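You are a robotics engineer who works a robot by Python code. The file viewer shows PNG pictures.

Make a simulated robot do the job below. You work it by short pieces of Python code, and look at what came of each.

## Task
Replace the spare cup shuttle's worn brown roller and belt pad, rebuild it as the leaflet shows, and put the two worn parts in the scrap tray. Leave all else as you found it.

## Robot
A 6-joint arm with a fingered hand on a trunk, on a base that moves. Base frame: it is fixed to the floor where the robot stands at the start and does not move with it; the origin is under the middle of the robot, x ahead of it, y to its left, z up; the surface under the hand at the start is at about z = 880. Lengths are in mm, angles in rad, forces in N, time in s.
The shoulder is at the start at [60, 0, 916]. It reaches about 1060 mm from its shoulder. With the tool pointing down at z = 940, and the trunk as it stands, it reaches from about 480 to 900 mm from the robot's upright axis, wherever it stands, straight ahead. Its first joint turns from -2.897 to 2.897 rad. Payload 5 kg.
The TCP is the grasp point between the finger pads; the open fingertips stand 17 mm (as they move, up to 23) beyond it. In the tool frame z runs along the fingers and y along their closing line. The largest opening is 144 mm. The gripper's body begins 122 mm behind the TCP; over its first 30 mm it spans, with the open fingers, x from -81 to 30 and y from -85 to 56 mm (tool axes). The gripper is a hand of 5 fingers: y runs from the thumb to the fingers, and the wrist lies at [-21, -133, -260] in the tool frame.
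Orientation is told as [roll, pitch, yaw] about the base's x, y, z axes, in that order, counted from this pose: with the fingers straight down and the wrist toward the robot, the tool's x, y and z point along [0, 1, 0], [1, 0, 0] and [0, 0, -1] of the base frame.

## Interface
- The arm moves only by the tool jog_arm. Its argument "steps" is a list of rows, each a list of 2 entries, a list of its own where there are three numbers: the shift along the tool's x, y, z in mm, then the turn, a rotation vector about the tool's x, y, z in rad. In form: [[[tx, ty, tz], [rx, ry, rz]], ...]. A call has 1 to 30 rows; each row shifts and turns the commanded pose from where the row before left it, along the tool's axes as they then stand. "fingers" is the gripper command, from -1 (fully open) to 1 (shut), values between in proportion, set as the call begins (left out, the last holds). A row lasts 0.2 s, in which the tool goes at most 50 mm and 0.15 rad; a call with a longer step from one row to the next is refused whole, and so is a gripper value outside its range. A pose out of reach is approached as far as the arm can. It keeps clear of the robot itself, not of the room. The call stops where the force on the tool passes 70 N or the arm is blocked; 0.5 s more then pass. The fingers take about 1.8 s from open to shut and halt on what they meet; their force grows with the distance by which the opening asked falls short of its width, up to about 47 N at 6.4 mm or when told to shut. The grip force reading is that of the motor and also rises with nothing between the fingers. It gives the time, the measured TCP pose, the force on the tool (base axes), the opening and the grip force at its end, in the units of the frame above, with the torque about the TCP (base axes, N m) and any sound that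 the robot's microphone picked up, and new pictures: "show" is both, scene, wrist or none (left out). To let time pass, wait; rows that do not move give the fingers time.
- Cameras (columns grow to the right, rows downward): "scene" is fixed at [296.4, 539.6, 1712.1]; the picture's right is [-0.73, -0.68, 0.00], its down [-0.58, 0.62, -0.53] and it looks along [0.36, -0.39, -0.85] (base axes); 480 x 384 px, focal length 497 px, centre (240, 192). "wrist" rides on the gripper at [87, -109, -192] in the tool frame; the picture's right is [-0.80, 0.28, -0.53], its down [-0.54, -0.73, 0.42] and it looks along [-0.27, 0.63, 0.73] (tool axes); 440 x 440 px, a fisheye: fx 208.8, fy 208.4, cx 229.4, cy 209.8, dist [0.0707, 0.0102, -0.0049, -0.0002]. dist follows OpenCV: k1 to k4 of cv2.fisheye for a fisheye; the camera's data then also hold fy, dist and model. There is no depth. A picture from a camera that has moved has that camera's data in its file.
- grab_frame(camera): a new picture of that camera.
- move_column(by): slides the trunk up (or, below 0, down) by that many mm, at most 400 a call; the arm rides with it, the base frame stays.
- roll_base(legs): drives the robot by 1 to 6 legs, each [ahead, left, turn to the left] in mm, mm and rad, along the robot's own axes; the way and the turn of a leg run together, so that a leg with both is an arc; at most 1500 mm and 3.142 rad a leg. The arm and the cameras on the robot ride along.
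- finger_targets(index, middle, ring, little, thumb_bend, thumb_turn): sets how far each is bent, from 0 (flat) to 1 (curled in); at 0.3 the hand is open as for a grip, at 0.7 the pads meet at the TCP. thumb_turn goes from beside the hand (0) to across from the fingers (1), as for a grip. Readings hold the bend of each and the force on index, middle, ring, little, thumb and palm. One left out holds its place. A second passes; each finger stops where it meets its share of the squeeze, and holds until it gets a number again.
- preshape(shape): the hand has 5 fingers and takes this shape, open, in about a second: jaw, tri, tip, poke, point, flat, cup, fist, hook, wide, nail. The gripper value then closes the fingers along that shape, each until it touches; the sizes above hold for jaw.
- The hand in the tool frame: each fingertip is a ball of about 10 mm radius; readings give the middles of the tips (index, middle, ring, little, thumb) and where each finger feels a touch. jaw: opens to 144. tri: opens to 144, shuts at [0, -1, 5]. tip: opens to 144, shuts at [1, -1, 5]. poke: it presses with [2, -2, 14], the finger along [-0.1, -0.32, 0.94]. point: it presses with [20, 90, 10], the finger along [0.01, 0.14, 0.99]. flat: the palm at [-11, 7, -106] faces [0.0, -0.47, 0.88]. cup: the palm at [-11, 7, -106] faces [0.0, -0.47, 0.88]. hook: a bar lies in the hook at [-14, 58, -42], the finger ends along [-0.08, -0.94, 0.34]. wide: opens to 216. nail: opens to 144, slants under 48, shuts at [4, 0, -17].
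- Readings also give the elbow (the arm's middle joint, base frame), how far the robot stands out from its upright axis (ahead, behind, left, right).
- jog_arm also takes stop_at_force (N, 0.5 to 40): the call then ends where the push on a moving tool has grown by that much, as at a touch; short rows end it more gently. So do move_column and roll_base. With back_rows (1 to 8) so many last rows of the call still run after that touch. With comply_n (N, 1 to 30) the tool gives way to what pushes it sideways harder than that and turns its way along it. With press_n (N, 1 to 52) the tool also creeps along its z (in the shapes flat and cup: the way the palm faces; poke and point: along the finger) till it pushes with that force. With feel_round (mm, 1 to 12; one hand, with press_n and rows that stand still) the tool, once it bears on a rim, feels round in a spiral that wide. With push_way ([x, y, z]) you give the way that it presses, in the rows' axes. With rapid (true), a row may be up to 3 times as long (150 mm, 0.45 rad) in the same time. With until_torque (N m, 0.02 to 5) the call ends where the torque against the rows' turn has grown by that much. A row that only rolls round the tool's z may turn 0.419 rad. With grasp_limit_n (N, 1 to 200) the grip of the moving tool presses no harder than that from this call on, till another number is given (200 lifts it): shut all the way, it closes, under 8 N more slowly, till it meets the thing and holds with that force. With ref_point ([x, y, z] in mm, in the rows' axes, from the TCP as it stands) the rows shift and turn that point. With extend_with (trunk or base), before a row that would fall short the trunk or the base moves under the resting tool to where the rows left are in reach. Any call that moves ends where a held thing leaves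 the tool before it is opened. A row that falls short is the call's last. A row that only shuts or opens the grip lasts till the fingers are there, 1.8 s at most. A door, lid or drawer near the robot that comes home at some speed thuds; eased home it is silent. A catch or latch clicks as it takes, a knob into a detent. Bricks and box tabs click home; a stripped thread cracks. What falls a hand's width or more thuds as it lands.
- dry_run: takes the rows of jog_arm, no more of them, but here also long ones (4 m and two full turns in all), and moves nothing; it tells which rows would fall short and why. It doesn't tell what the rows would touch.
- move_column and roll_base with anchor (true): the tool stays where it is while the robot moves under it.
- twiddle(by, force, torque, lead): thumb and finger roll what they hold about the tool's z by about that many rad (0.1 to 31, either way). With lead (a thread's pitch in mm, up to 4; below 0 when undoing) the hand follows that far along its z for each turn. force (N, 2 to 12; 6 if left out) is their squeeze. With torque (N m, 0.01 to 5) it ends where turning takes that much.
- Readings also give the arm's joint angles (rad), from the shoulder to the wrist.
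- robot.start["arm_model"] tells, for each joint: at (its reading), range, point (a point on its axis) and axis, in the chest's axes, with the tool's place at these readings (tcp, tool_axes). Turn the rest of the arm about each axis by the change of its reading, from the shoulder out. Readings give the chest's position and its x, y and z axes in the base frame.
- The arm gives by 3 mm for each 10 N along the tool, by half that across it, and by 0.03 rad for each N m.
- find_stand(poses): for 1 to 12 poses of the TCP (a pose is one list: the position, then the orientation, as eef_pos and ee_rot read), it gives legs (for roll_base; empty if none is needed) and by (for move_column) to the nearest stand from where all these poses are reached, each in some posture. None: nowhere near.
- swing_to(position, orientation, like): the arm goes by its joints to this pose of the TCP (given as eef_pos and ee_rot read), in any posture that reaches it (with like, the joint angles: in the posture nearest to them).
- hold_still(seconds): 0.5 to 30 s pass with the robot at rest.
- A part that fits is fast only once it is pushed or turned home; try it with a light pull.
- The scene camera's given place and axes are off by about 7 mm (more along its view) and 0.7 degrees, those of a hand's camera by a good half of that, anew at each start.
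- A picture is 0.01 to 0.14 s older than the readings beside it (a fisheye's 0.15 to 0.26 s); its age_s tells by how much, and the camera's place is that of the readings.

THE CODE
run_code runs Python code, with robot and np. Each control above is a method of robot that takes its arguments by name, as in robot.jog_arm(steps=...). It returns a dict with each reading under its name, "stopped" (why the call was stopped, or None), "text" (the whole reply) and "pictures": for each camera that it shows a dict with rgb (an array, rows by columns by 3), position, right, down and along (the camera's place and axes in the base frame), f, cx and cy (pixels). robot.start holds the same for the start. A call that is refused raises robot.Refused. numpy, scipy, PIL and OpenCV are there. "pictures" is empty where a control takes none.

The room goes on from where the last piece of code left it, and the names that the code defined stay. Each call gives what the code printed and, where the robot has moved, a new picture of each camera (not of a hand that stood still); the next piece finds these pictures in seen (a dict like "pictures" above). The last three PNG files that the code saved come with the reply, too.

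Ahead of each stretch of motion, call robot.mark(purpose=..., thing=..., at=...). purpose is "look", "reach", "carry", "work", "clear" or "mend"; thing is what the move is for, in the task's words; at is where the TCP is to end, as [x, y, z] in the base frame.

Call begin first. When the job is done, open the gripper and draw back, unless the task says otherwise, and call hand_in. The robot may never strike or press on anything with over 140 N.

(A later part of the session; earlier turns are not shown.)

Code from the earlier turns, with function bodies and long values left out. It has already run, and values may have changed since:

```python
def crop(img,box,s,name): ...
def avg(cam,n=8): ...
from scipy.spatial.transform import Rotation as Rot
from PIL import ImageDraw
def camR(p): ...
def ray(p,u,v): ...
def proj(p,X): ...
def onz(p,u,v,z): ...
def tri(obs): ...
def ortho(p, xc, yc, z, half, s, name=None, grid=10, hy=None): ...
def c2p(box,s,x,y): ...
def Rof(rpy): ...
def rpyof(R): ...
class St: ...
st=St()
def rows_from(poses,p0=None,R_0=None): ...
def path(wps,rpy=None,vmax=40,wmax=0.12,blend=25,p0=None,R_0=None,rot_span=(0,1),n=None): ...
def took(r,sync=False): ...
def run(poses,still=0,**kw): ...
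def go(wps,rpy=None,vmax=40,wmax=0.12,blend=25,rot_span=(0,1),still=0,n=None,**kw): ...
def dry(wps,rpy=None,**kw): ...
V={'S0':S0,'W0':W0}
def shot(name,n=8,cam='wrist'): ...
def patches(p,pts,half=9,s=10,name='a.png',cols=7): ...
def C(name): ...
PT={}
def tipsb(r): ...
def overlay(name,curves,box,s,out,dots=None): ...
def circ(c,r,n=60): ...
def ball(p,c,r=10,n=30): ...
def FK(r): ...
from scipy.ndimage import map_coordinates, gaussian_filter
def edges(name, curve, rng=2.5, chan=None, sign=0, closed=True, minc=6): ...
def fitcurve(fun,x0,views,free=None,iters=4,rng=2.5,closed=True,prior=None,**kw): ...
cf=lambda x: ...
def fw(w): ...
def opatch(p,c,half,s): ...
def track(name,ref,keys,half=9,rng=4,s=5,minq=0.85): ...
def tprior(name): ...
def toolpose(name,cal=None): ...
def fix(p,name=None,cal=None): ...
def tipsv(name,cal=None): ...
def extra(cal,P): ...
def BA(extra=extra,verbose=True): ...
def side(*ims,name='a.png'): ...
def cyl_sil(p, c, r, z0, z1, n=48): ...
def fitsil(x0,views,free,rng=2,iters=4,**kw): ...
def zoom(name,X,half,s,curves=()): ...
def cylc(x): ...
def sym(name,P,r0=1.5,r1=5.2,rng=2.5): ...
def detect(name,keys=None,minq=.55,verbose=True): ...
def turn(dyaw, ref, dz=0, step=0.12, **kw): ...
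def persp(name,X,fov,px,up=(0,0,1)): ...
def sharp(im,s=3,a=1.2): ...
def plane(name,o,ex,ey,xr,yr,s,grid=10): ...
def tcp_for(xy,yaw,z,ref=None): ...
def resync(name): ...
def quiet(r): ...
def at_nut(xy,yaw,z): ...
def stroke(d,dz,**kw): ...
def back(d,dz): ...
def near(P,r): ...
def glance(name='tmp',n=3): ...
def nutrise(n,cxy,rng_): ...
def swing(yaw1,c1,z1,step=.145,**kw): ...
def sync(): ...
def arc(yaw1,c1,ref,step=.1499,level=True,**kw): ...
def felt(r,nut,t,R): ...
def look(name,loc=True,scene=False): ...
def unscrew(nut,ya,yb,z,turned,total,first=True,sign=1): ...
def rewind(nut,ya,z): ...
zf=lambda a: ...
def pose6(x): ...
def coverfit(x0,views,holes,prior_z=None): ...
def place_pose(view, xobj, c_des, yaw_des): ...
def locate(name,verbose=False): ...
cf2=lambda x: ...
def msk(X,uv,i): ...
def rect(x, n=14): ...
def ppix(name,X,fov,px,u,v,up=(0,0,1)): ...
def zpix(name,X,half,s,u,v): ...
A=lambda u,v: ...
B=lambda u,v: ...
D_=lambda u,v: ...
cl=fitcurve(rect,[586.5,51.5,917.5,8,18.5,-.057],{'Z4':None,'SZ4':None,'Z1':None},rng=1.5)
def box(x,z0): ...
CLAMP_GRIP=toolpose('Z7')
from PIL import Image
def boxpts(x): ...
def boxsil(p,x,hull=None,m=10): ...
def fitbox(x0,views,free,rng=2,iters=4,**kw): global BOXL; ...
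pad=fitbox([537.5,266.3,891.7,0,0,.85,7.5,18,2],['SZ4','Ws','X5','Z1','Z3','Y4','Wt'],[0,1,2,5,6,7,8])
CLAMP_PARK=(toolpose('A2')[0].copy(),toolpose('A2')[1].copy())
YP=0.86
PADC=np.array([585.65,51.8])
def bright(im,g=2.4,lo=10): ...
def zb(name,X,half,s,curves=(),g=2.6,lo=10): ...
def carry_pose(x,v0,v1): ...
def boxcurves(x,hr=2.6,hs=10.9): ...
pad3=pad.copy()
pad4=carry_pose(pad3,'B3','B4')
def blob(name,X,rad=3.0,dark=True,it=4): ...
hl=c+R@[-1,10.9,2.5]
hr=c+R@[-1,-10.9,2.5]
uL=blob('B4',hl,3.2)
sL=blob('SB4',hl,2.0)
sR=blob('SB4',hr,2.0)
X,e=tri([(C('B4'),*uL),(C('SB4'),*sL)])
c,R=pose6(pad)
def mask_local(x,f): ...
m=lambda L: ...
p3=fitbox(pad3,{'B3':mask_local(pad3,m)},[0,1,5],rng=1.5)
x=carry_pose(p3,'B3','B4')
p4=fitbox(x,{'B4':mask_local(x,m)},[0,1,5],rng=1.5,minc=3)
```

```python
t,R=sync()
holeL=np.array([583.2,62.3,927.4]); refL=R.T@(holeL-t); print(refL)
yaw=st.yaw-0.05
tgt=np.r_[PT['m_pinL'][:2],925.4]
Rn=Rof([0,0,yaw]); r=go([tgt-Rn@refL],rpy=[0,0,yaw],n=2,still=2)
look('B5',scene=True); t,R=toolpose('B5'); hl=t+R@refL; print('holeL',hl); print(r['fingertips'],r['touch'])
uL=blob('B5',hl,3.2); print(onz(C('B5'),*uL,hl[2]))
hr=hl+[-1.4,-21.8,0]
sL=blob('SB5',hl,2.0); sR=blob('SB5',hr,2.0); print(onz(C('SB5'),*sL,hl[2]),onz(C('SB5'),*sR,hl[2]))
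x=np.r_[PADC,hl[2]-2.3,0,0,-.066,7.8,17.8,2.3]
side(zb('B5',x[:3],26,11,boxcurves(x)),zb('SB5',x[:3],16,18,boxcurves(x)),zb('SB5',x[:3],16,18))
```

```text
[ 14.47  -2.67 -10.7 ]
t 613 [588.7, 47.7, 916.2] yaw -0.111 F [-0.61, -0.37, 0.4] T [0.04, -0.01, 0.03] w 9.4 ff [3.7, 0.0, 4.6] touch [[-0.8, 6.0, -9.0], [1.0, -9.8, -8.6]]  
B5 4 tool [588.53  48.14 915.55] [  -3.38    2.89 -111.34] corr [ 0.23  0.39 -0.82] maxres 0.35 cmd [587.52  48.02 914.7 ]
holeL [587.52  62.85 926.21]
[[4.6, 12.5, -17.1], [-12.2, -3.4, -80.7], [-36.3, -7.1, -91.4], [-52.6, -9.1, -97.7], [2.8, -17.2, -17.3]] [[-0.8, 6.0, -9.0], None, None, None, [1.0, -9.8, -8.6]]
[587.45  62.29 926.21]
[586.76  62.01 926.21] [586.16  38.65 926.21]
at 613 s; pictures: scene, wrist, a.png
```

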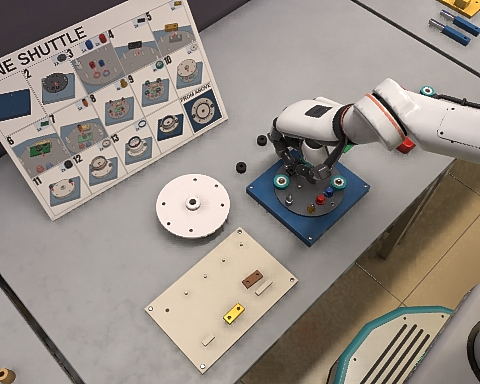

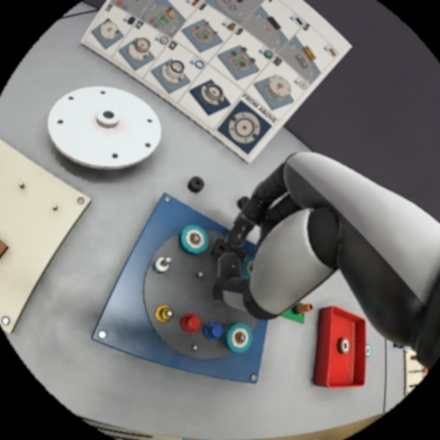

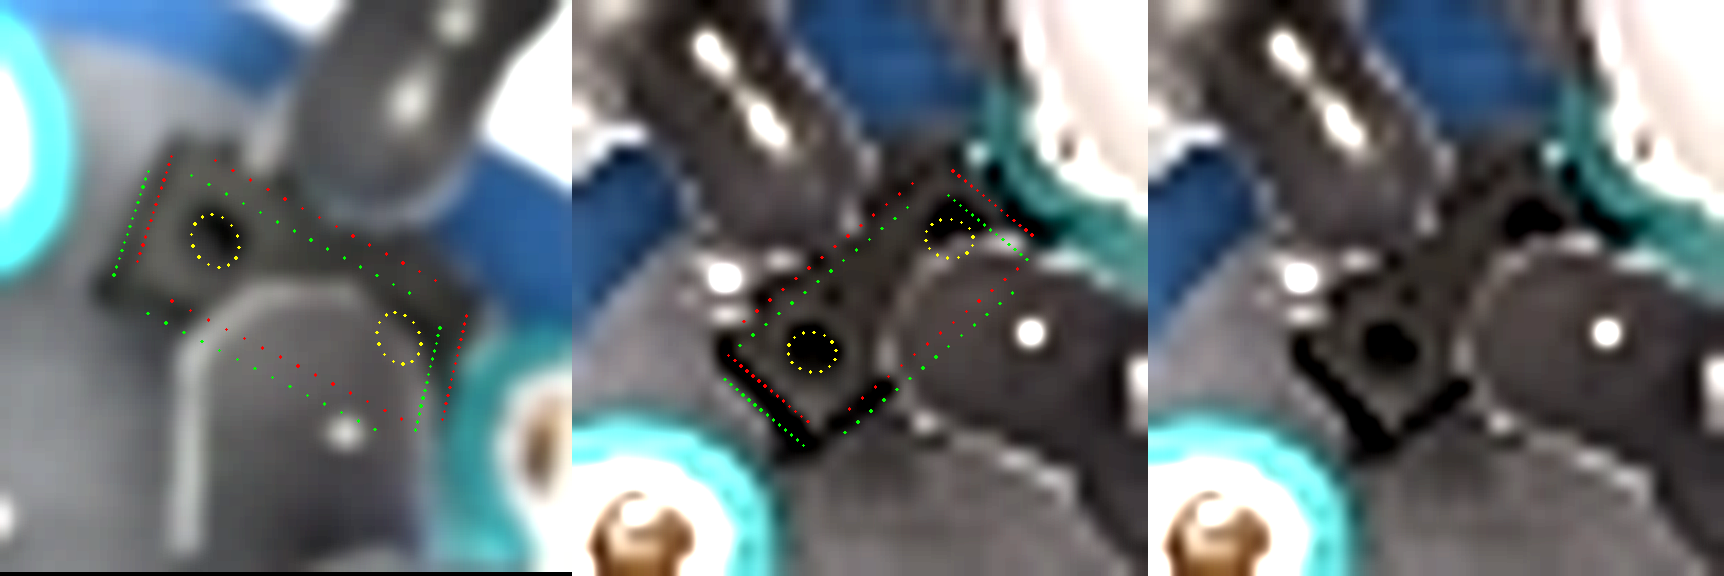

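```python
t,R=sync()
hl=t+R@refL; yaw=st.yaw-0.015; Rn=Rof([0,0,yaw])
a=hl+[-0.8,0.45,-0.8]-Rn@refL
r=run([(a,Rn)]+[(a+[0,0,-2.*i],Rn) for i in (1,2,3,4)],still=1,stop_at_force=2.5)
look('B6',scene=True); t,R=toolpose('B6'); hl=t+R@refL; print('holeL',hl); print(r['fingertips'],r['touch'])
x=np.r_[PADC,hl[2]-2.3,0,0,-.066,7.8,17.8,2.3]
side(zb('B6',x[:3],26,11,boxcurves(x),g=2),zb('SB6',x[:3],16,18,boxcurves(x),g=2),zb('SB6',x[:3],16,18,g=2))
```

```text
t 614 [586.2, 48.1, 914.2] yaw -0.128 F [0.7, 0.3, -0.1] T [-0.03, -0.02, -0.01] w 9.2 ff [3.0, 0.0, 3.3] touch [[-1.5, 5.9, -7.4], [-1.5, -9.5, -6.4]]  stopped in row 3: the force on the tool changed by as much as was asked; the commanded pose now lies on the row's line, as far along as the tool got
B6 4 tool [587.16  48.38 913.37] [   2.59   -1.15 -127.5 ] corr [ 0.35  0.05 -0.38] maxres 0.36 cmd [586.2  48.1 914.2]
holeL [586.34  63.04 924.1 ]
[[4.8, 14.1, -16.2], [-12.2, -3.4, -80.7], [-36.3, -7.1, -91.4], [-52.6, -9.1, -97.7], [2.8, -17.2, -17.3]] [[-1.5, 5.9, -7.4], None, None, None, [-1.5, -9.5, -6.4]]
at 614 s; pictures: scene, wrist, a.png
```

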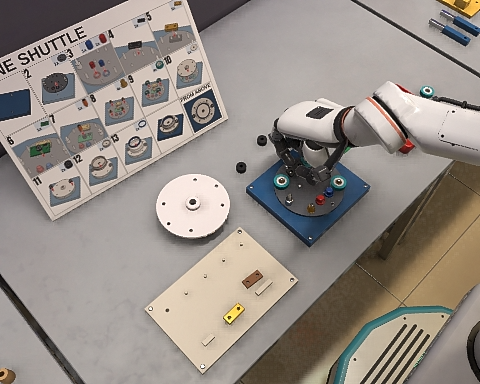

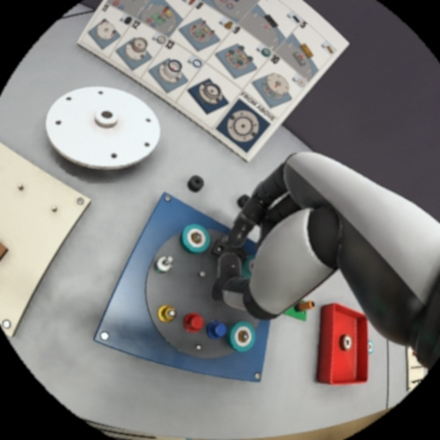

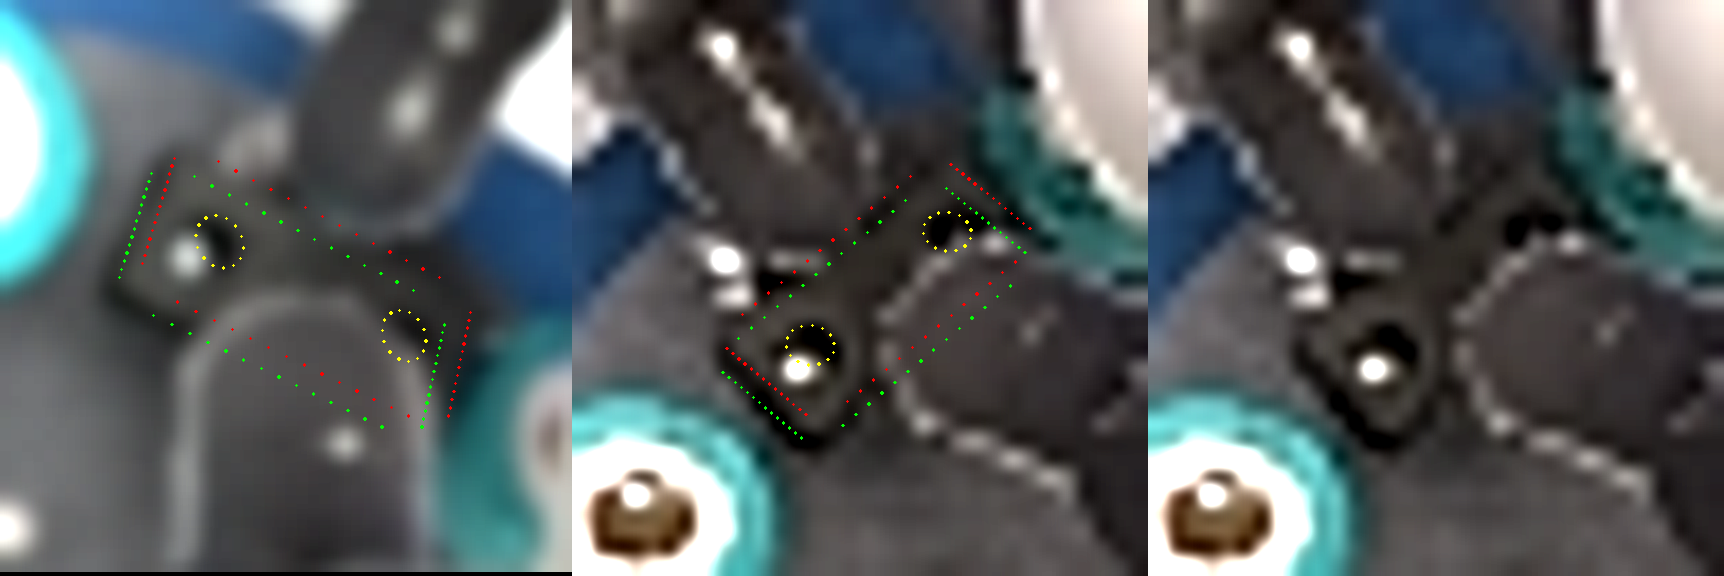

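```python
def cropb(name,box,s,g=2.4,lo=10):
    im=Image.fromarray(V[name]['rgb']).crop(box); im=bright(im.resize((im.width*s,im.height*s),Image.LANCZOS),g,lo); d=ImageDraw.Draw(im)
    for u in range(box[0],box[2],5):
        for v in range(box[1],box[3],5): d.ellipse([(u-box[0]+.5)*s-1,(v-box[1]+.5)*s-1,(u-box[0]+.5)*s+1,(v-box[1]+.5)*s+1],fill=(255,0,0))
    return im
print(proj(C('B6'),np.r_[PADC,922]))
box=(205,230,255,275)
side(*[cropb(v,box,9,g) for v,g in [('B3',2),('B4',2.6),('B5',2.6),('B6',2.6)]])
for v in ['B4','B5','B6']:
    print(v,proj(C(v),np.array([PT['m_pinL'],PT['m_pinR']])))
u,v=proj(C('SB6'),np.r_[PADC,922]); box=(int(u)-14,int(v)-14,int(u)+14,int(v)+14)
side(*[cropb(v,box,16,3) for v in ['SB1','SB4','SB5','SB6']],name='b.png'); print(box,proj(C('SB6'),np.array([PT['m_pinL'],PT['m_pinR']])))
```

```text
[228.96 252.39]
B4 [[217.91 246.86]
 [233.71 256.53]]
B5 [[217.88 250.13]
 [234.06 258.95]]
B6 [[219.26 248.7 ]
 [235.61 257.29]]
(280, 154, 308, 182) [[290.47 172.01]
 [298.09 165.88]]
at 614 s; pictures: a.png, b.png
```

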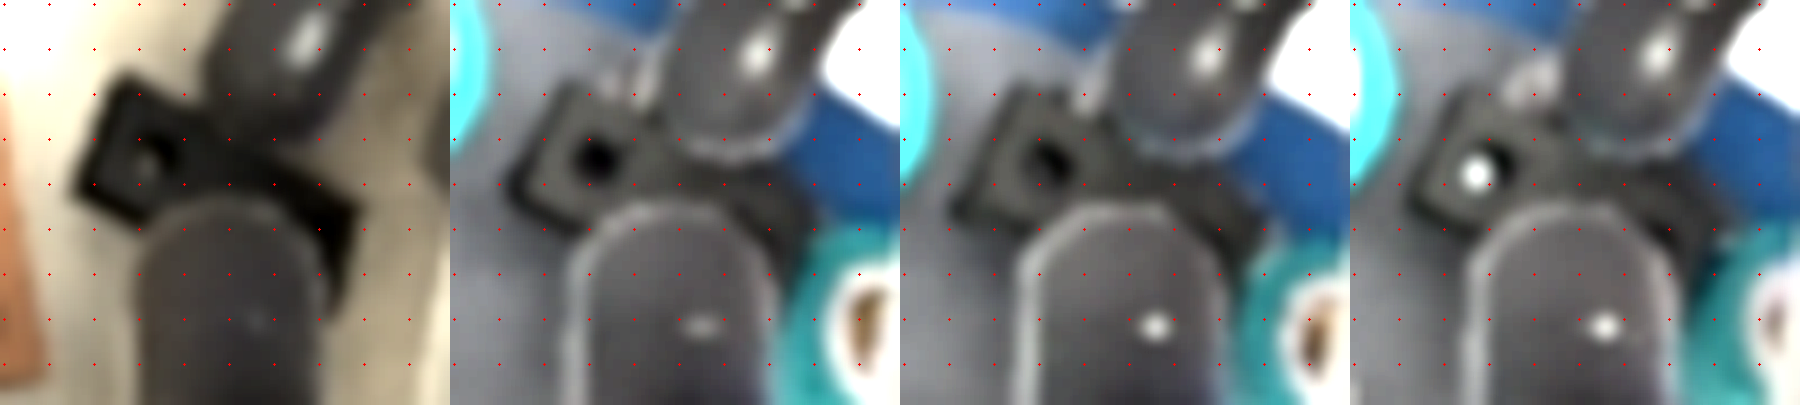

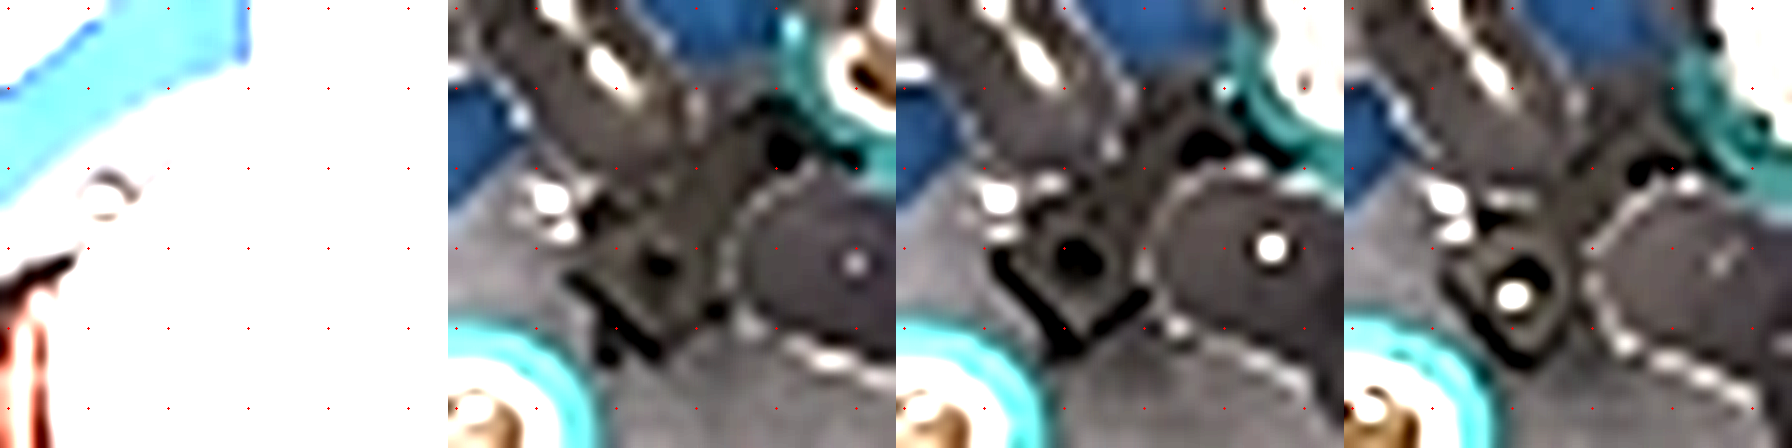

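```python
t,R=sync()
a=t+[-0.2,0.4,0]
r=run([(a+[0,0,-1.3*i],R) for i in (1,2,3,4)],still=2,stop_at_force=4)
look('B7',scene=True); t,R=toolpose('B7'); hl=t+R@refL; print('holeL',hl); print(r['fingertips'],r['touch'])
box=(205,230,255,275)
u,v=proj(C('SB6'),np.r_[PADC,922]); sb=(int(u)-14,int(v)-14,int(u)+14,int(v)+14)
side(cropb('B6',box,10,2.6),cropb('B7',box,10,2.6),cropb('SB7',sb,16,3))
print(proj(C('B7'),np.array([PT['m_pinL'],PT['m_pinR']])))
```

```text
t 616 [588.0, 49.8, 909.4] yaw -0.128 F [1.29, -1.04, 1.66] T [0.0, 0.01, 0.02] w 7.9 ff [6.3, 0.0, 4.7] touch [[-1.0, 7.2, -7.3], [-3.2, -8.9, -7.3]]  
B7 4 tool [587.52  48.97 909.23] [   3.99   -0.59 -127.2 ] corr [-0.03 -0.76 -0.26] maxres 0.10 cmd [586.96  48.78 908.16]
holeL [586.7   63.62 919.98]
[[3.5, 13.9, -15.3], [-12.2, -3.4, -80.7], [-36.3, -7.1, -91.4], [-52.6, -9.1, -97.7], [1.5, -17.6, -16.9]] [[-1.0, 7.2, -7.3], None, None, None, [-3.2, -8.9, -7.3]]
[[221.62 248.08]
 [238.12 256.79]]
at 616 s; pictures: scene, wrist, a.png
```

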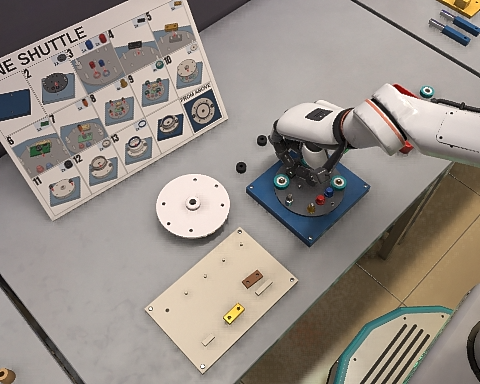

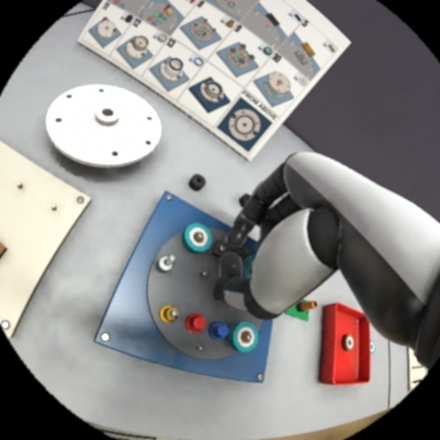

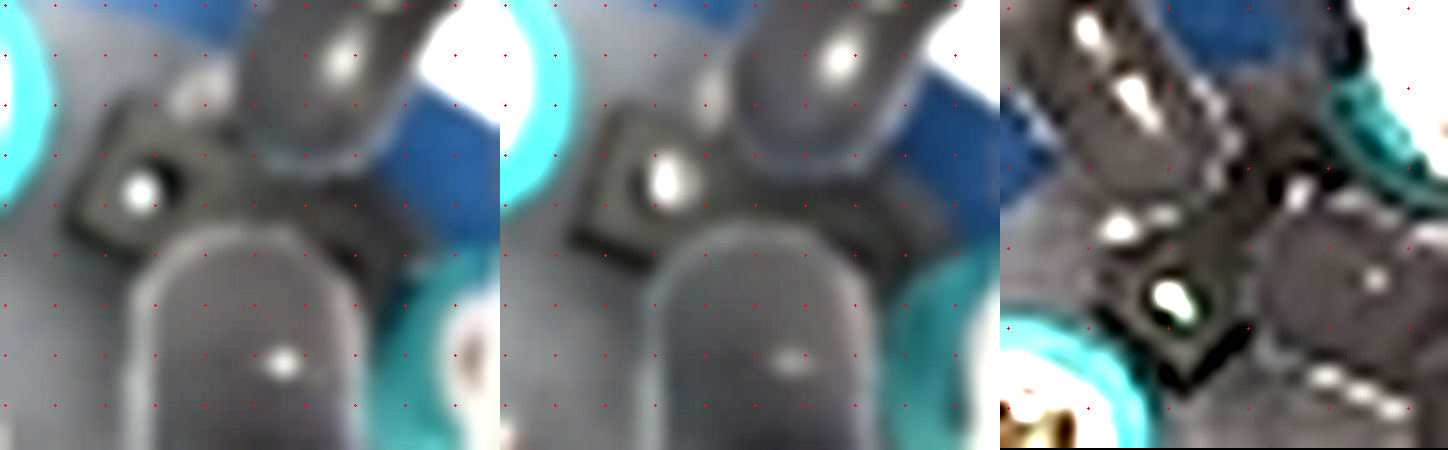

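```python
t,R=sync()
a=t+[0.2,-0.7,0]
r=run([(a+[0,0,-1.6*i],R) for i in (1,2,3,4)],still=2,stop_at_force=4)
look('B8',scene=True); t,R=toolpose('B8'); hl=t+R@refL; print('holeL',hl); print(r['fingertips'],r['touch'])
side(cropb('B7',box,10,2.6),cropb('B8',box,10,2.6),cropb('SB8',sb,16,3))
print(proj(C('B8'),np.array([PT['m_pinL'],PT['m_pinR']])))
```

```text
t 617 [587.3, 49.2, 903.2] yaw -0.128 F [-0.46, -0.22, 2.68] T [0.04, -0.02, 0.03] w 8.0 ff [8.1, 0.0, 6.5] touch [[1.2, 9.2, -7.4], [-2.8, -9.4, -7.0]]  
B8 4 tool [588.06  48.82 903.03] [   4.36   -3.4  -127.39] corr [0.43 0.27 0.19] maxres 0.38 cmd [587.73  48.28 902.83]
holeL [587.21  63.47 913.78]
[[3.5, 13.9, -15.3], [-12.2, -3.4, -80.7], [-36.3, -7.1, -91.4], [-52.6, -9.1, -97.7], [3.2, -18.2, -17.1]] [[1.2, 9.2, -7.4], None, None, None, [-2.8, -9.4, -7.0]]
[[224.46 246.68]
 [241.23 255.62]]
at 617 s; pictures: scene, wrist, a.png
```

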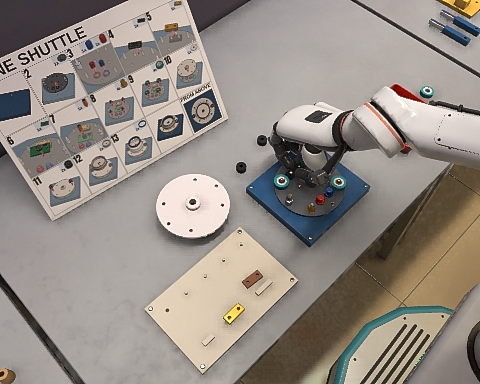

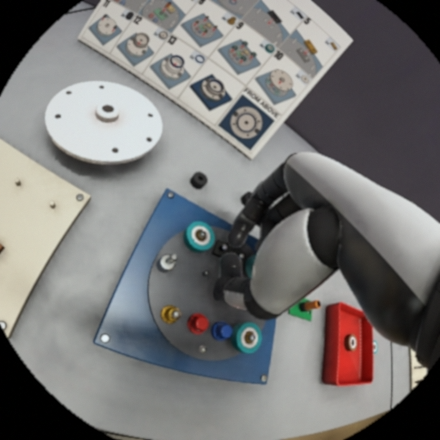

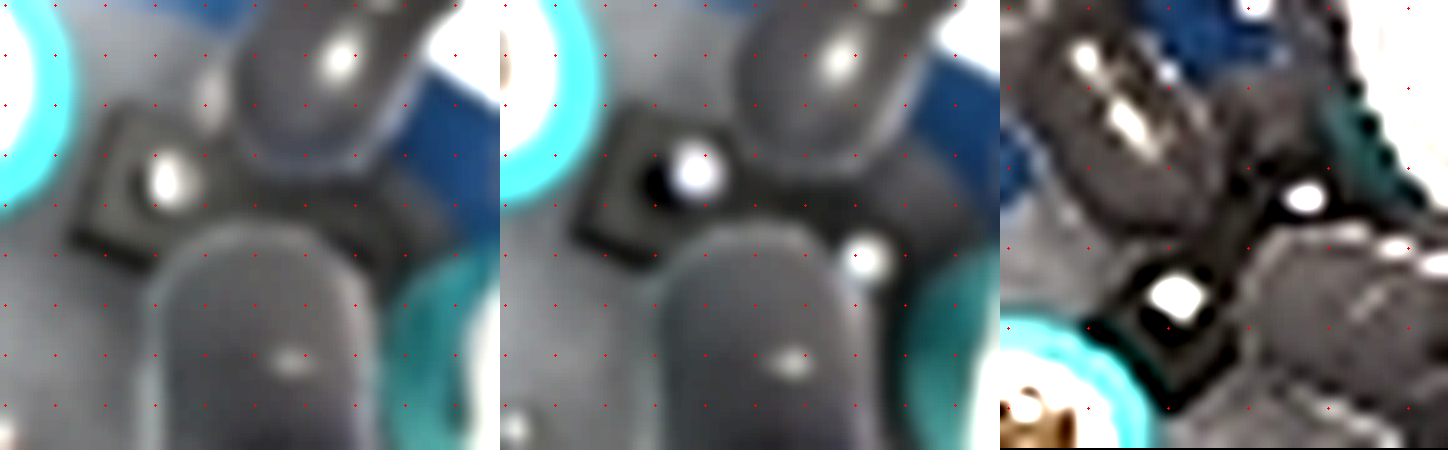

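```python
print(cl, CLAMP_GRIP, CLAMP_PARK[0], rpyof(CLAMP_PARK[1]))
ck=fitbox([480.5,339,899,0,0,-.052,8.2,18,4.5],['B1','B2','B3','SB4','SB8'],[0,1,2,3,4,5,6,7,8],rng=2,chan=[.3,.2,-1])
ims=[zoom(v,ck[:3],22,8,[boxsil(C(v),ck)[0]]) for v in ['B1','B3','SB4','SB8']]
side(*ims)
side(sharp(persp('B3',ck[:3],.3,600),5,.8),zoom('SB8',ck[:3],16,18),sharp(persp('Z6',np.r_[PADC,915],.3,600),5,.8),name='b.png')
```

```text
[585.35  51.68 920.07   8.35  18.03  -0.05] (array([586.24,  47.67, 903.33]), array([[ 0.06,  1.  ,  0.  ],
       [ 1.  , -0.06, -0.  ],
       [-0.  ,  0.  , -1.  ]])) [480.94 335.29 887.71] [ 0.01 -0.   -0.05]
box [480.46 340.06 900.62] [-0.1  -0.   -0.07] [ 7.76 18.27  3.52] [79, 77, 78, 80, 80] mad 0.20
at 617 s; pictures: a.png, b.png
```

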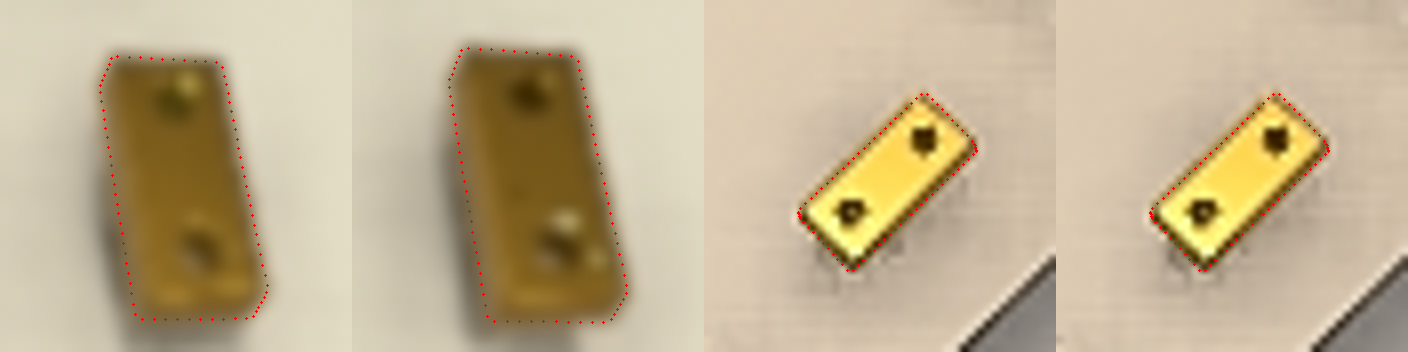

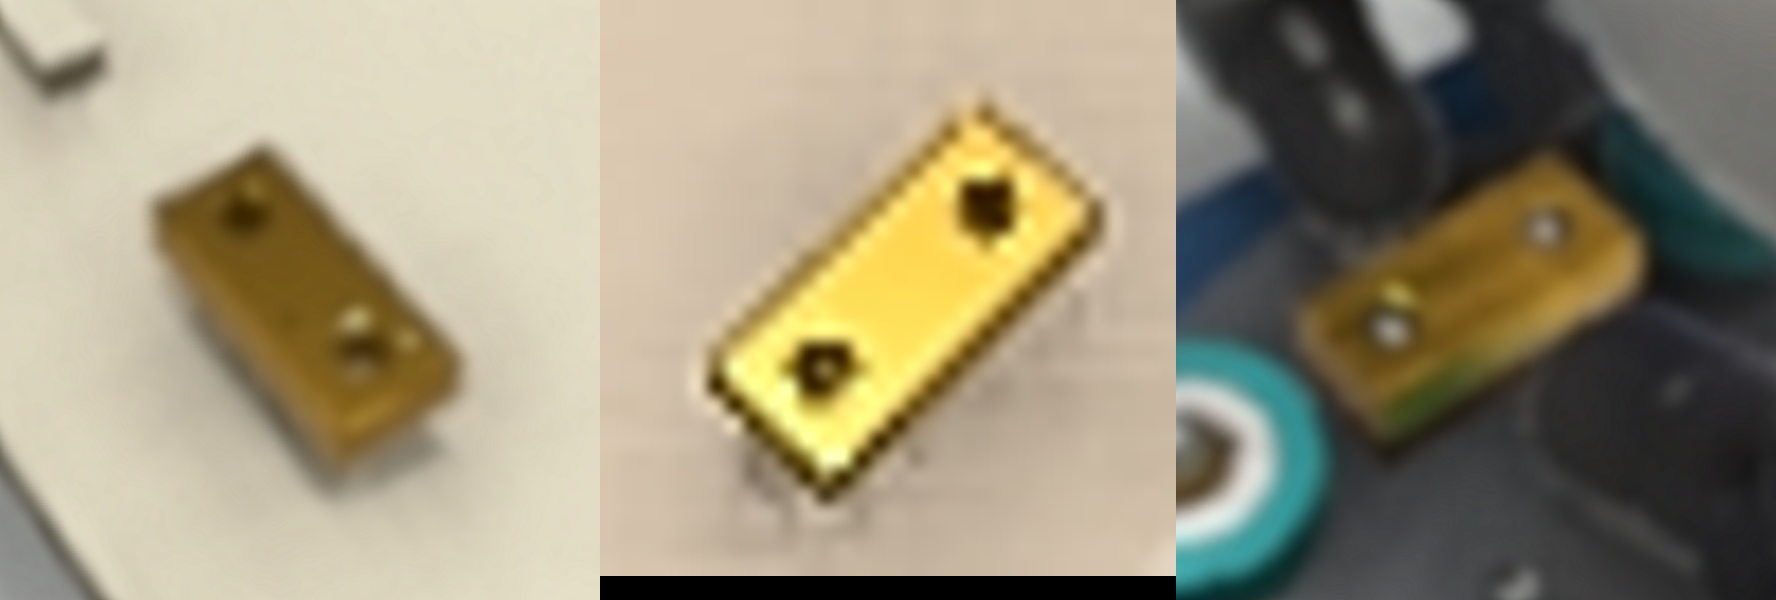

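```python
ck=fitbox(np.r_[ck[:3],0,0,ck[5:]],['B1','B2','B3','SB4','SB8'],[0,1,2,5,6,7,8],rng=2,chan=[.3,.2,-1])
REF4=np.array([3.8,-.7,0])
sync()
robot.mark(purpose='clear',thing='new belt pad',at=[588,49,945])
r=run([(st.p+[-.3,0,.8],st.R),(st.p+[-.3,0,1.2],st.R)],still=1,fingers=fw(19))
glance('B9'); print(r['fingertips'],r['touch'])
side(cropb('B8',box,10,2.6),cropb('B9',box,10,2.6))
if not any(r['touch']):
    sync()
    q=tcp_for(ck[:2],-.06,901,ref=REF4)
    robot.mark(purpose='reach',thing='brass clamp',at=list(map(float,tcp_for(ck[:2],-.06,886.3,ref=REF4))))
    r=go([np.r_[st.p[:2],950],np.r_[q[:2],945],q],rpy=[0,0,-.06],vmax=36,blend=25,rot_span=(.15,.8),still=2,fingers=fw(25))
    look('C1',scene=True); t,R=toolpose('C1'); print('pinch',t+R@REF4)
    x=np.r_[PADC,908.3,0,0,-.066,7.8,17.8,2.5]
    side(zb('SC1',x[:3],16,18,boxcurves(x),g=2),zb('SC1',x[:3],16,18,g=2),zoom('C1',ck[:3],36,8,[boxsil(C('C1'),ck)[0]]),name='b.png')
```

```text
box [480.57 340.01 900.71] [ 0.    0.   -0.03] [ 8.34 18.42  1.92] [69, 73, 74, 76, 76] mad 0.19
t 619 [587.3, 48.4, 905.1] yaw -0.128 F [0.6, -1.0, 1.1] T [0.02, -0.02, -0.01] w 18.5 ff [1.5, 0.1, 0.1] touch [[7.0, 18.0, -4.9]]  
[[3.9, 20.9, -14.6], [-12.2, -3.4, -80.7], [-36.3, -7.1, -91.4], [-52.6, -9.1, -97.7], [1.9, -22.4, -17.0]] [[7.0, 18.0, -4.9], None, None, None, None]
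at 619 s; pictures: scene, wrist, a.png
```

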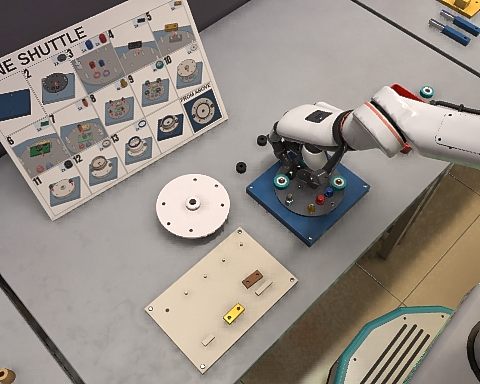

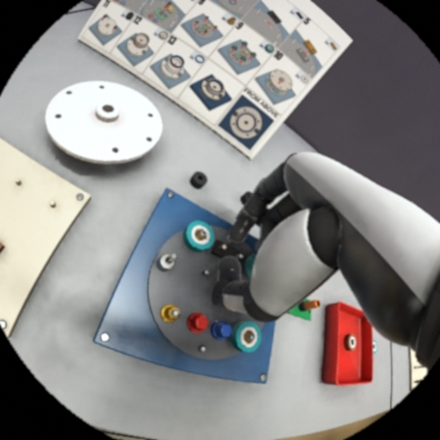

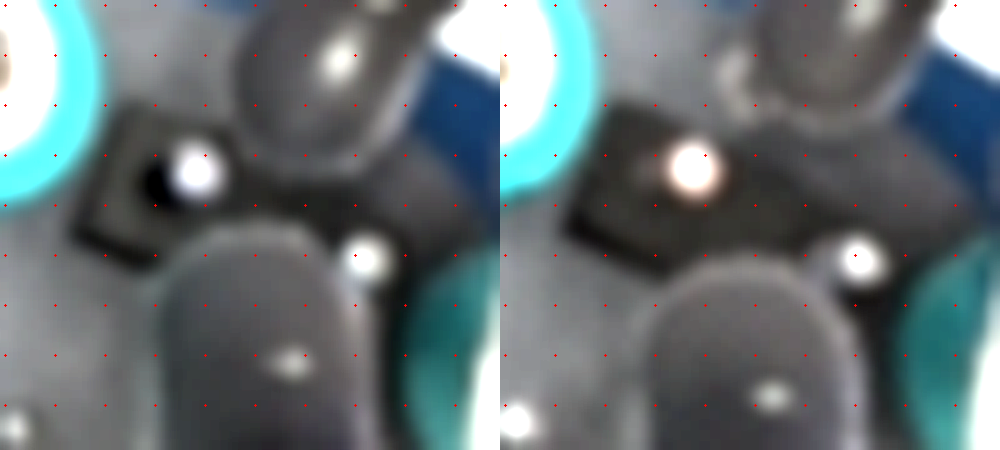

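```python
sync()
CK=np.array([480.5,340.0])
q=tcp_for(CK,-.055,901,ref=REF4)
robot.mark(purpose='reach',thing='brass clamp',at=list(map(float,tcp_for(CK,-.055,886.3,ref=REF4))))
r=go([np.r_[st.p[:2],950],np.r_[q[:2],945],q],rpy=[0,0,-.055],vmax=36,blend=25,rot_span=(.15,.8),still=2,fingers=fw(24))
look('C1',scene=True); t,R=toolpose('C1'); print('pinch',t+R@REF4)
x=np.r_[PADC,908.3,0,0,-.066,7.8,17.8,2.5]
side(zb('SC1',x[:3],16,18,boxcurves(x),g=2),zb('SC1',x[:3],16,18,g=2),zb('B9',x[:3],26,11,boxcurves(x)),name='a.png')
side(zoom('C1',ck[:3],36,8,[boxsil(C('C1'),ck)[0]]),zb('SA2',x[:3],16,18,g=2),zb('SZ4',x[:3],16,18,g=1.5),name='b.png')
```

```text
t 622 [482.2, 337.6, 899.9] yaw -0.055 F [0.54, 0.03, -0.38] T [-0.03, -0.05, 0.0] w 25.2 ff [0.0, 0.1, 0.0] touch []  
C1 3 tool [480.31 337.07 899.81] [ -3.23  -0.53 -55.84] corr [-0.95 -1.06 -0.32] maxres 0.28 cmd [480.99 336.17 901.  ]
pinch [479.82 340.9  899.8 ]
at 622 s; pictures: scene, wrist, a.png, b.png
```

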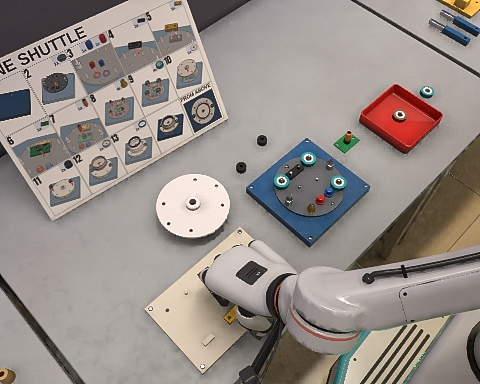

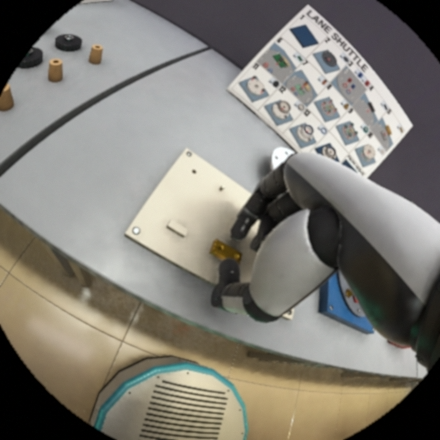

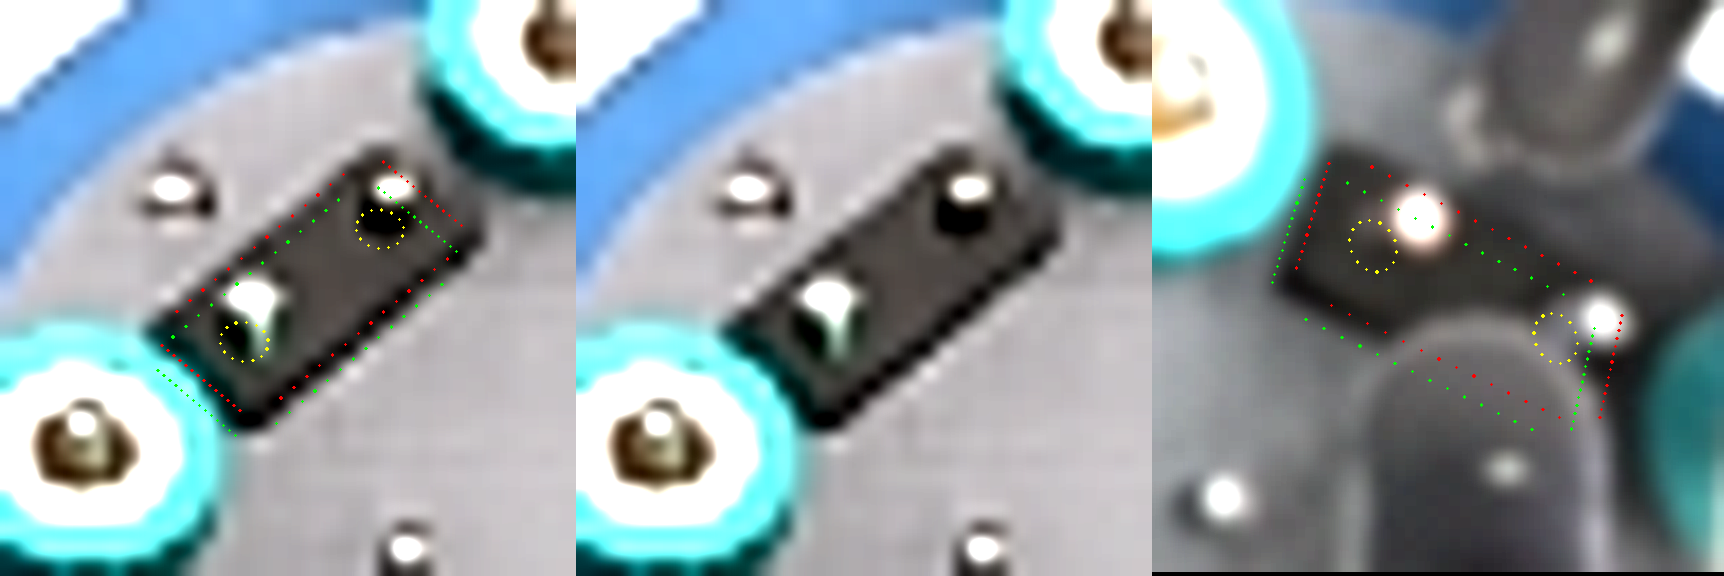

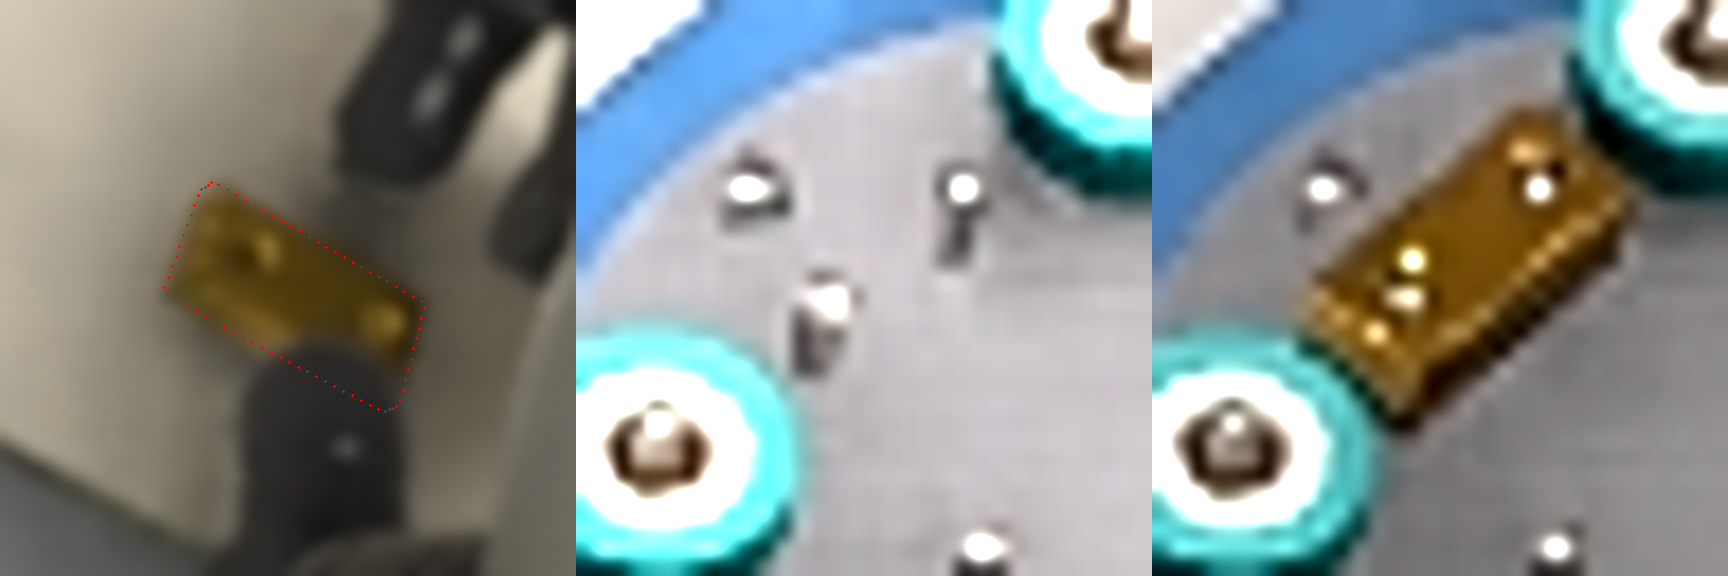

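```python
def rect_top(x): return rect([x[0],x[1],x[2],x[3],x[4],x[5]],14)
for zc in (900.,):
    k=fitbox([480.5,340,zc,0,0,-.055,8.1,18.1,3.5],{'B1':None,'B3':None,'SB4':None,'SB8':None,'C1':lambda P:(P[:,1]>346)|(P[:,0]>482)},[0,1,2,5,6,7,8],rng=1.5,chan=[.3,.2,-1])
ck=k
sL=blob('SB8',np.r_[CK+[.6,11],904],2.0); sR=blob('SB8',np.r_[CK+[-.6,-11],904],2.0)
for z in (902,903,904,905): print(z,onz(C('SB8'),*sL,z)[:2],onz(C('SB8'),*sR,z)[:2])
def clc(x): 
    c,R=pose6(x); return [c+rect([0,0,x[8],x[6],x[7],0])@R.T,c+rect([0,0,-x[8],x[6],x[7],0])@R.T,c+np.r_[circ([0,11,x[8]],3,14),circ([0,-11,x[8]],3,14)]@R.T]
side(*[zb(v,ck[:3],h,int(420/h/2),clc(ck),g=1.2,lo=0) for v,h in [('C1',24),('B3',22),('SB8',14),('A2',24)]])
```

```text
box [480.53 340.02 900.79] [ 0.    0.   -0.03] [ 8.33 18.32  2.07] [67, 64, 76, 76, 50] mad 0.19
902 [481.55 350.42] [480.61 328.49]
903 [481.33 350.65] [480.39 328.74]
904 [481.11 350.88] [480.16 328.99]
905 [480.88 351.11] [479.94 329.25]
at 622 s; pictures: a.png
```

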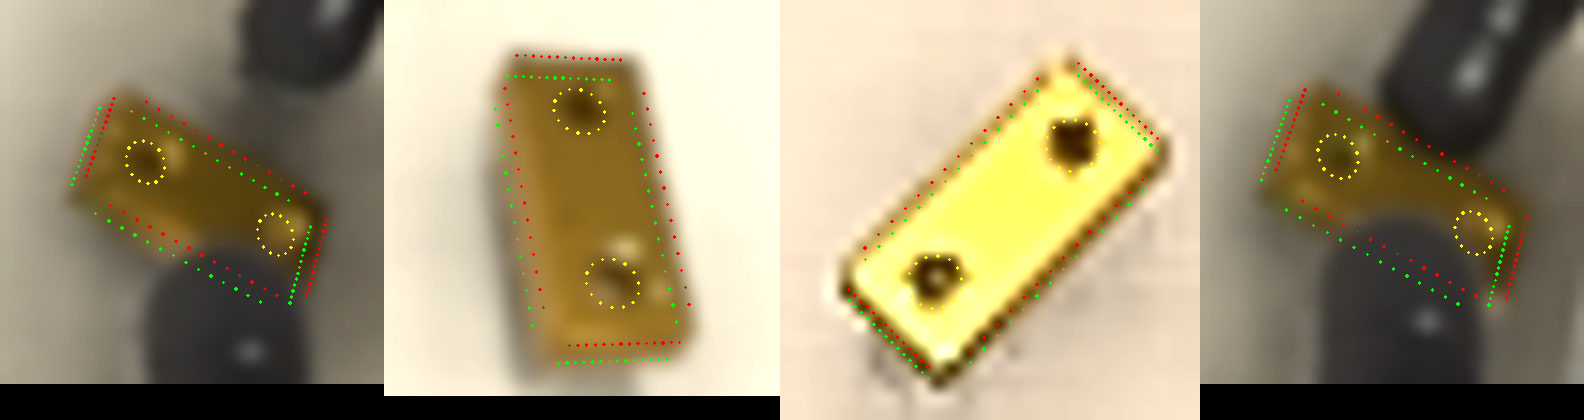

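```python
CK=np.array([480.6,339.9]); sync()
r=go([tcp_for(CK,-.048,886.2,ref=REF4)],rpy=[0,0,-.048],n=3,still=1)
t,R=sync(); e=np.r_[CK,886.2]-(t+R@REF4); print('err',e,r['touch'])
if abs(e).max()>1.1: r=go([st.p+.8*e],n=1)
r=run([],still=1,fingers=1,grasp_limit_n=9)
look('C2',scene=True); t,R=toolpose('C2'); print('pinch',t+R@REF4, r['fingertips'],r['touch'])
side(*[zb(v,ck[:3],h,int(560/h/2),clc(ck),g=1.4,lo=0) for v,h in [('C2',24),('A2',24)]])
```

```text
t 623 [481.8, 335.1, 885.3] yaw -0.047 F [0.5, -0.3, -0.1] T [0.01, -0.01, -0.01] w 25.2 ff [0.0, 0.0, 0.0] touch []  
Traceback (most recent call last):
  File "code108", line 3, in <module>
    t,R=sync(); e=np.r_[CK,886.2]-(t+R@REF4); print('err',e,r['touch'])
                                                            ~^^^^^^^^^
KeyError: 'touch'
at 623 s; pictures: scene, wrist
```

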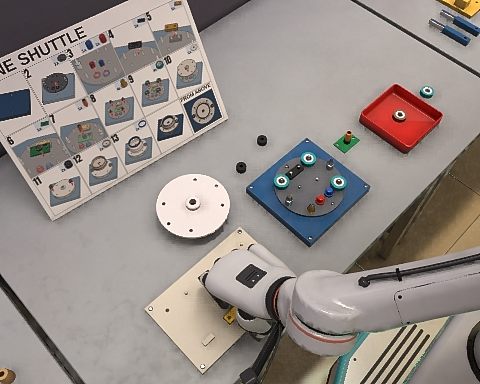

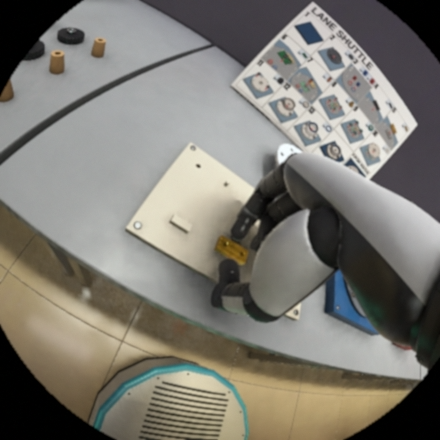

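```python
print('err',e)
if abs(e).max()>1.1: r=go([st.p+.8*e],n=1)
r=run([],still=1,fingers=1,grasp_limit_n=9)
look('C2',scene=True); t,R=toolpose('C2'); print('pinch',t+R@REF4, r['fingertips'],r.get('touch'))
side(*[zb(v,ck[:3],h,int(560/h/2),clc(ck),g=1.4,lo=0) for v,h in [('C2',24),('A2',24)]])
```

```text
err [-0.09 -0.04 -0.39]
t 625 [481.8, 335.1, 885.6] yaw -0.047 F [0.11, -0.17, 0.13] T [-0.01, 0.02, 0.0] w 11.6 ff [6.6, 0.0, 6.5] touch [[4.2, 7.0, -14.9], [2.7, -8.4, -18.4]]  
C2 4 tool [480.91 335.95 885.25] [ -3.03  -1.19 -48.08] corr [-0.37  0.59 -0.52] maxres 0.22 cmd [481.2  336.11 886.61]
pinch [480.4  339.78 885.24] [[3.7, 13.6, -15.8], [-11.5, -4.0, -76.6], [-35.0, -9.4, -86.4], [-51.1, -9.8, -94.8], [3.3, -17.7, -19.4]] [[4.2, 7.0, -14.9], None, None, None, [2.7, -8.4, -18.4]]
at 625 s; pictures: scene, wrist, a.png
```

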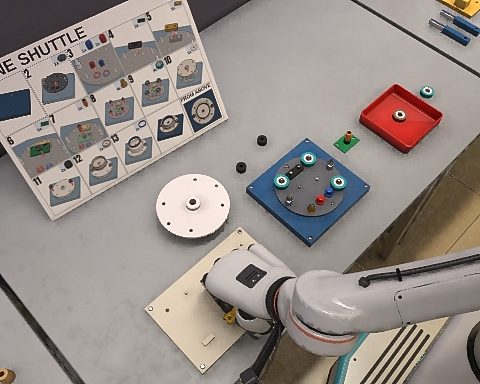

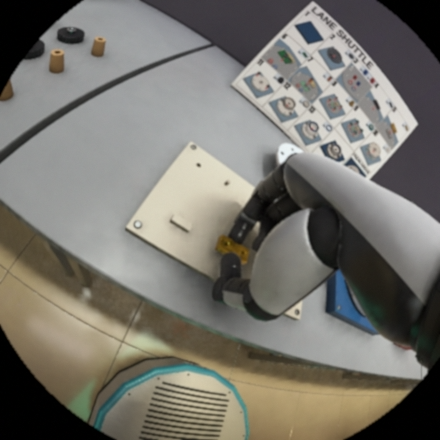

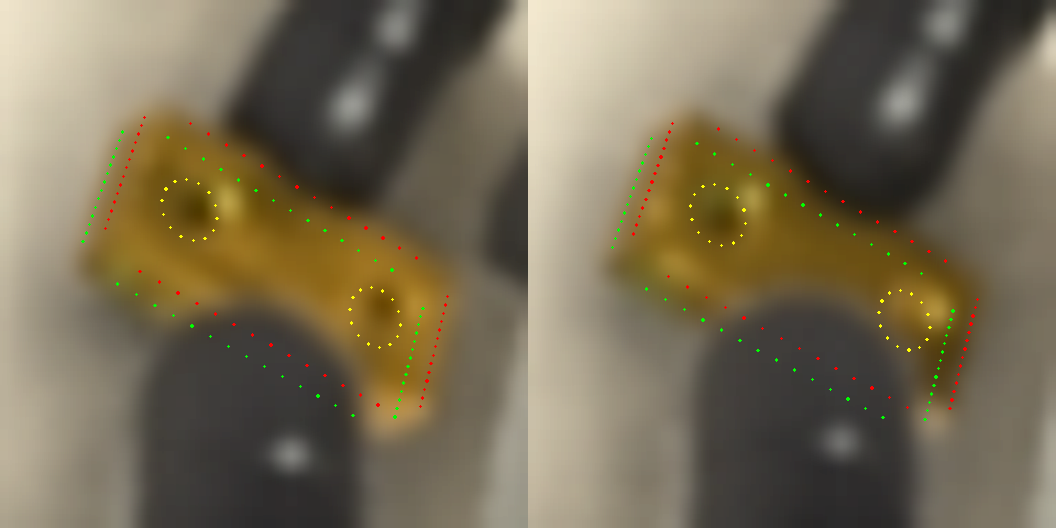

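```python
sync()
qh=tcp_for(PADC,-.068,914,ref=REF4)
robot.mark(purpose='carry',thing='brass clamp',at=list(map(float,tcp_for(PADC,-.068,903,ref=REF4))))
r=go([np.r_[st.p[:2],945],np.r_[qh[:2],948],qh],rpy=[0,0,-.068],vmax=32,blend=25,rot_span=(0.12,0.8),still=2)
look('C3',scene=True); t,R=toolpose('C3'); print('pinch',t+R@REF4, r['fingertips'],r.get('touch'))
ckk=ck.copy(); ckk[2]=900.3; ckk[8]=4; ckk[5]=-.045
x=carry_pose(ckk,'C2','C3'); print(x)
side(zb('C2',ckk[:3],24,11,clc(ckk),g=1.4,lo=0),zb('C3',x[:3],24,11,clc(x),g=1.4,lo=0),zb('SC3',x[:3],15,18,clc(x),g=1.4,lo=0))
```

```text
t 628 [588.7, 45.7, 914.8] yaw -0.065 F [0.51, 0.1, -0.8] T [0.02, 0.0, 0.01] w 11.5 ff [6.5, 0.1, 6.5] touch [[3.9, 7.3, -16.0], [3.9, -9.3, -17.2]]  
C3 4 tool [589.04  46.53 912.8 ] [  2.34   6.58 -66.41] corr [ 0.27  0.39 -1.09] maxres 0.51 cmd [586.09  47.96 914.  ]
pinch [588.6   50.37 912.81] [[3.7, 13.6, -15.8], [-11.9, -2.4, -82.4], [-36.2, -7.3, -93.1], [-52.7, -8.1, -100.6], [4.4, -17.5, -18.9]] [[3.9, 7.3, -16.0], None, None, None, [3.9, -9.3, -17.2]]
[588.84  50.52 927.88   0.01   0.01  -0.06   8.33  18.32   4.  ]
at 628 s; pictures: scene, wrist, a.png
```

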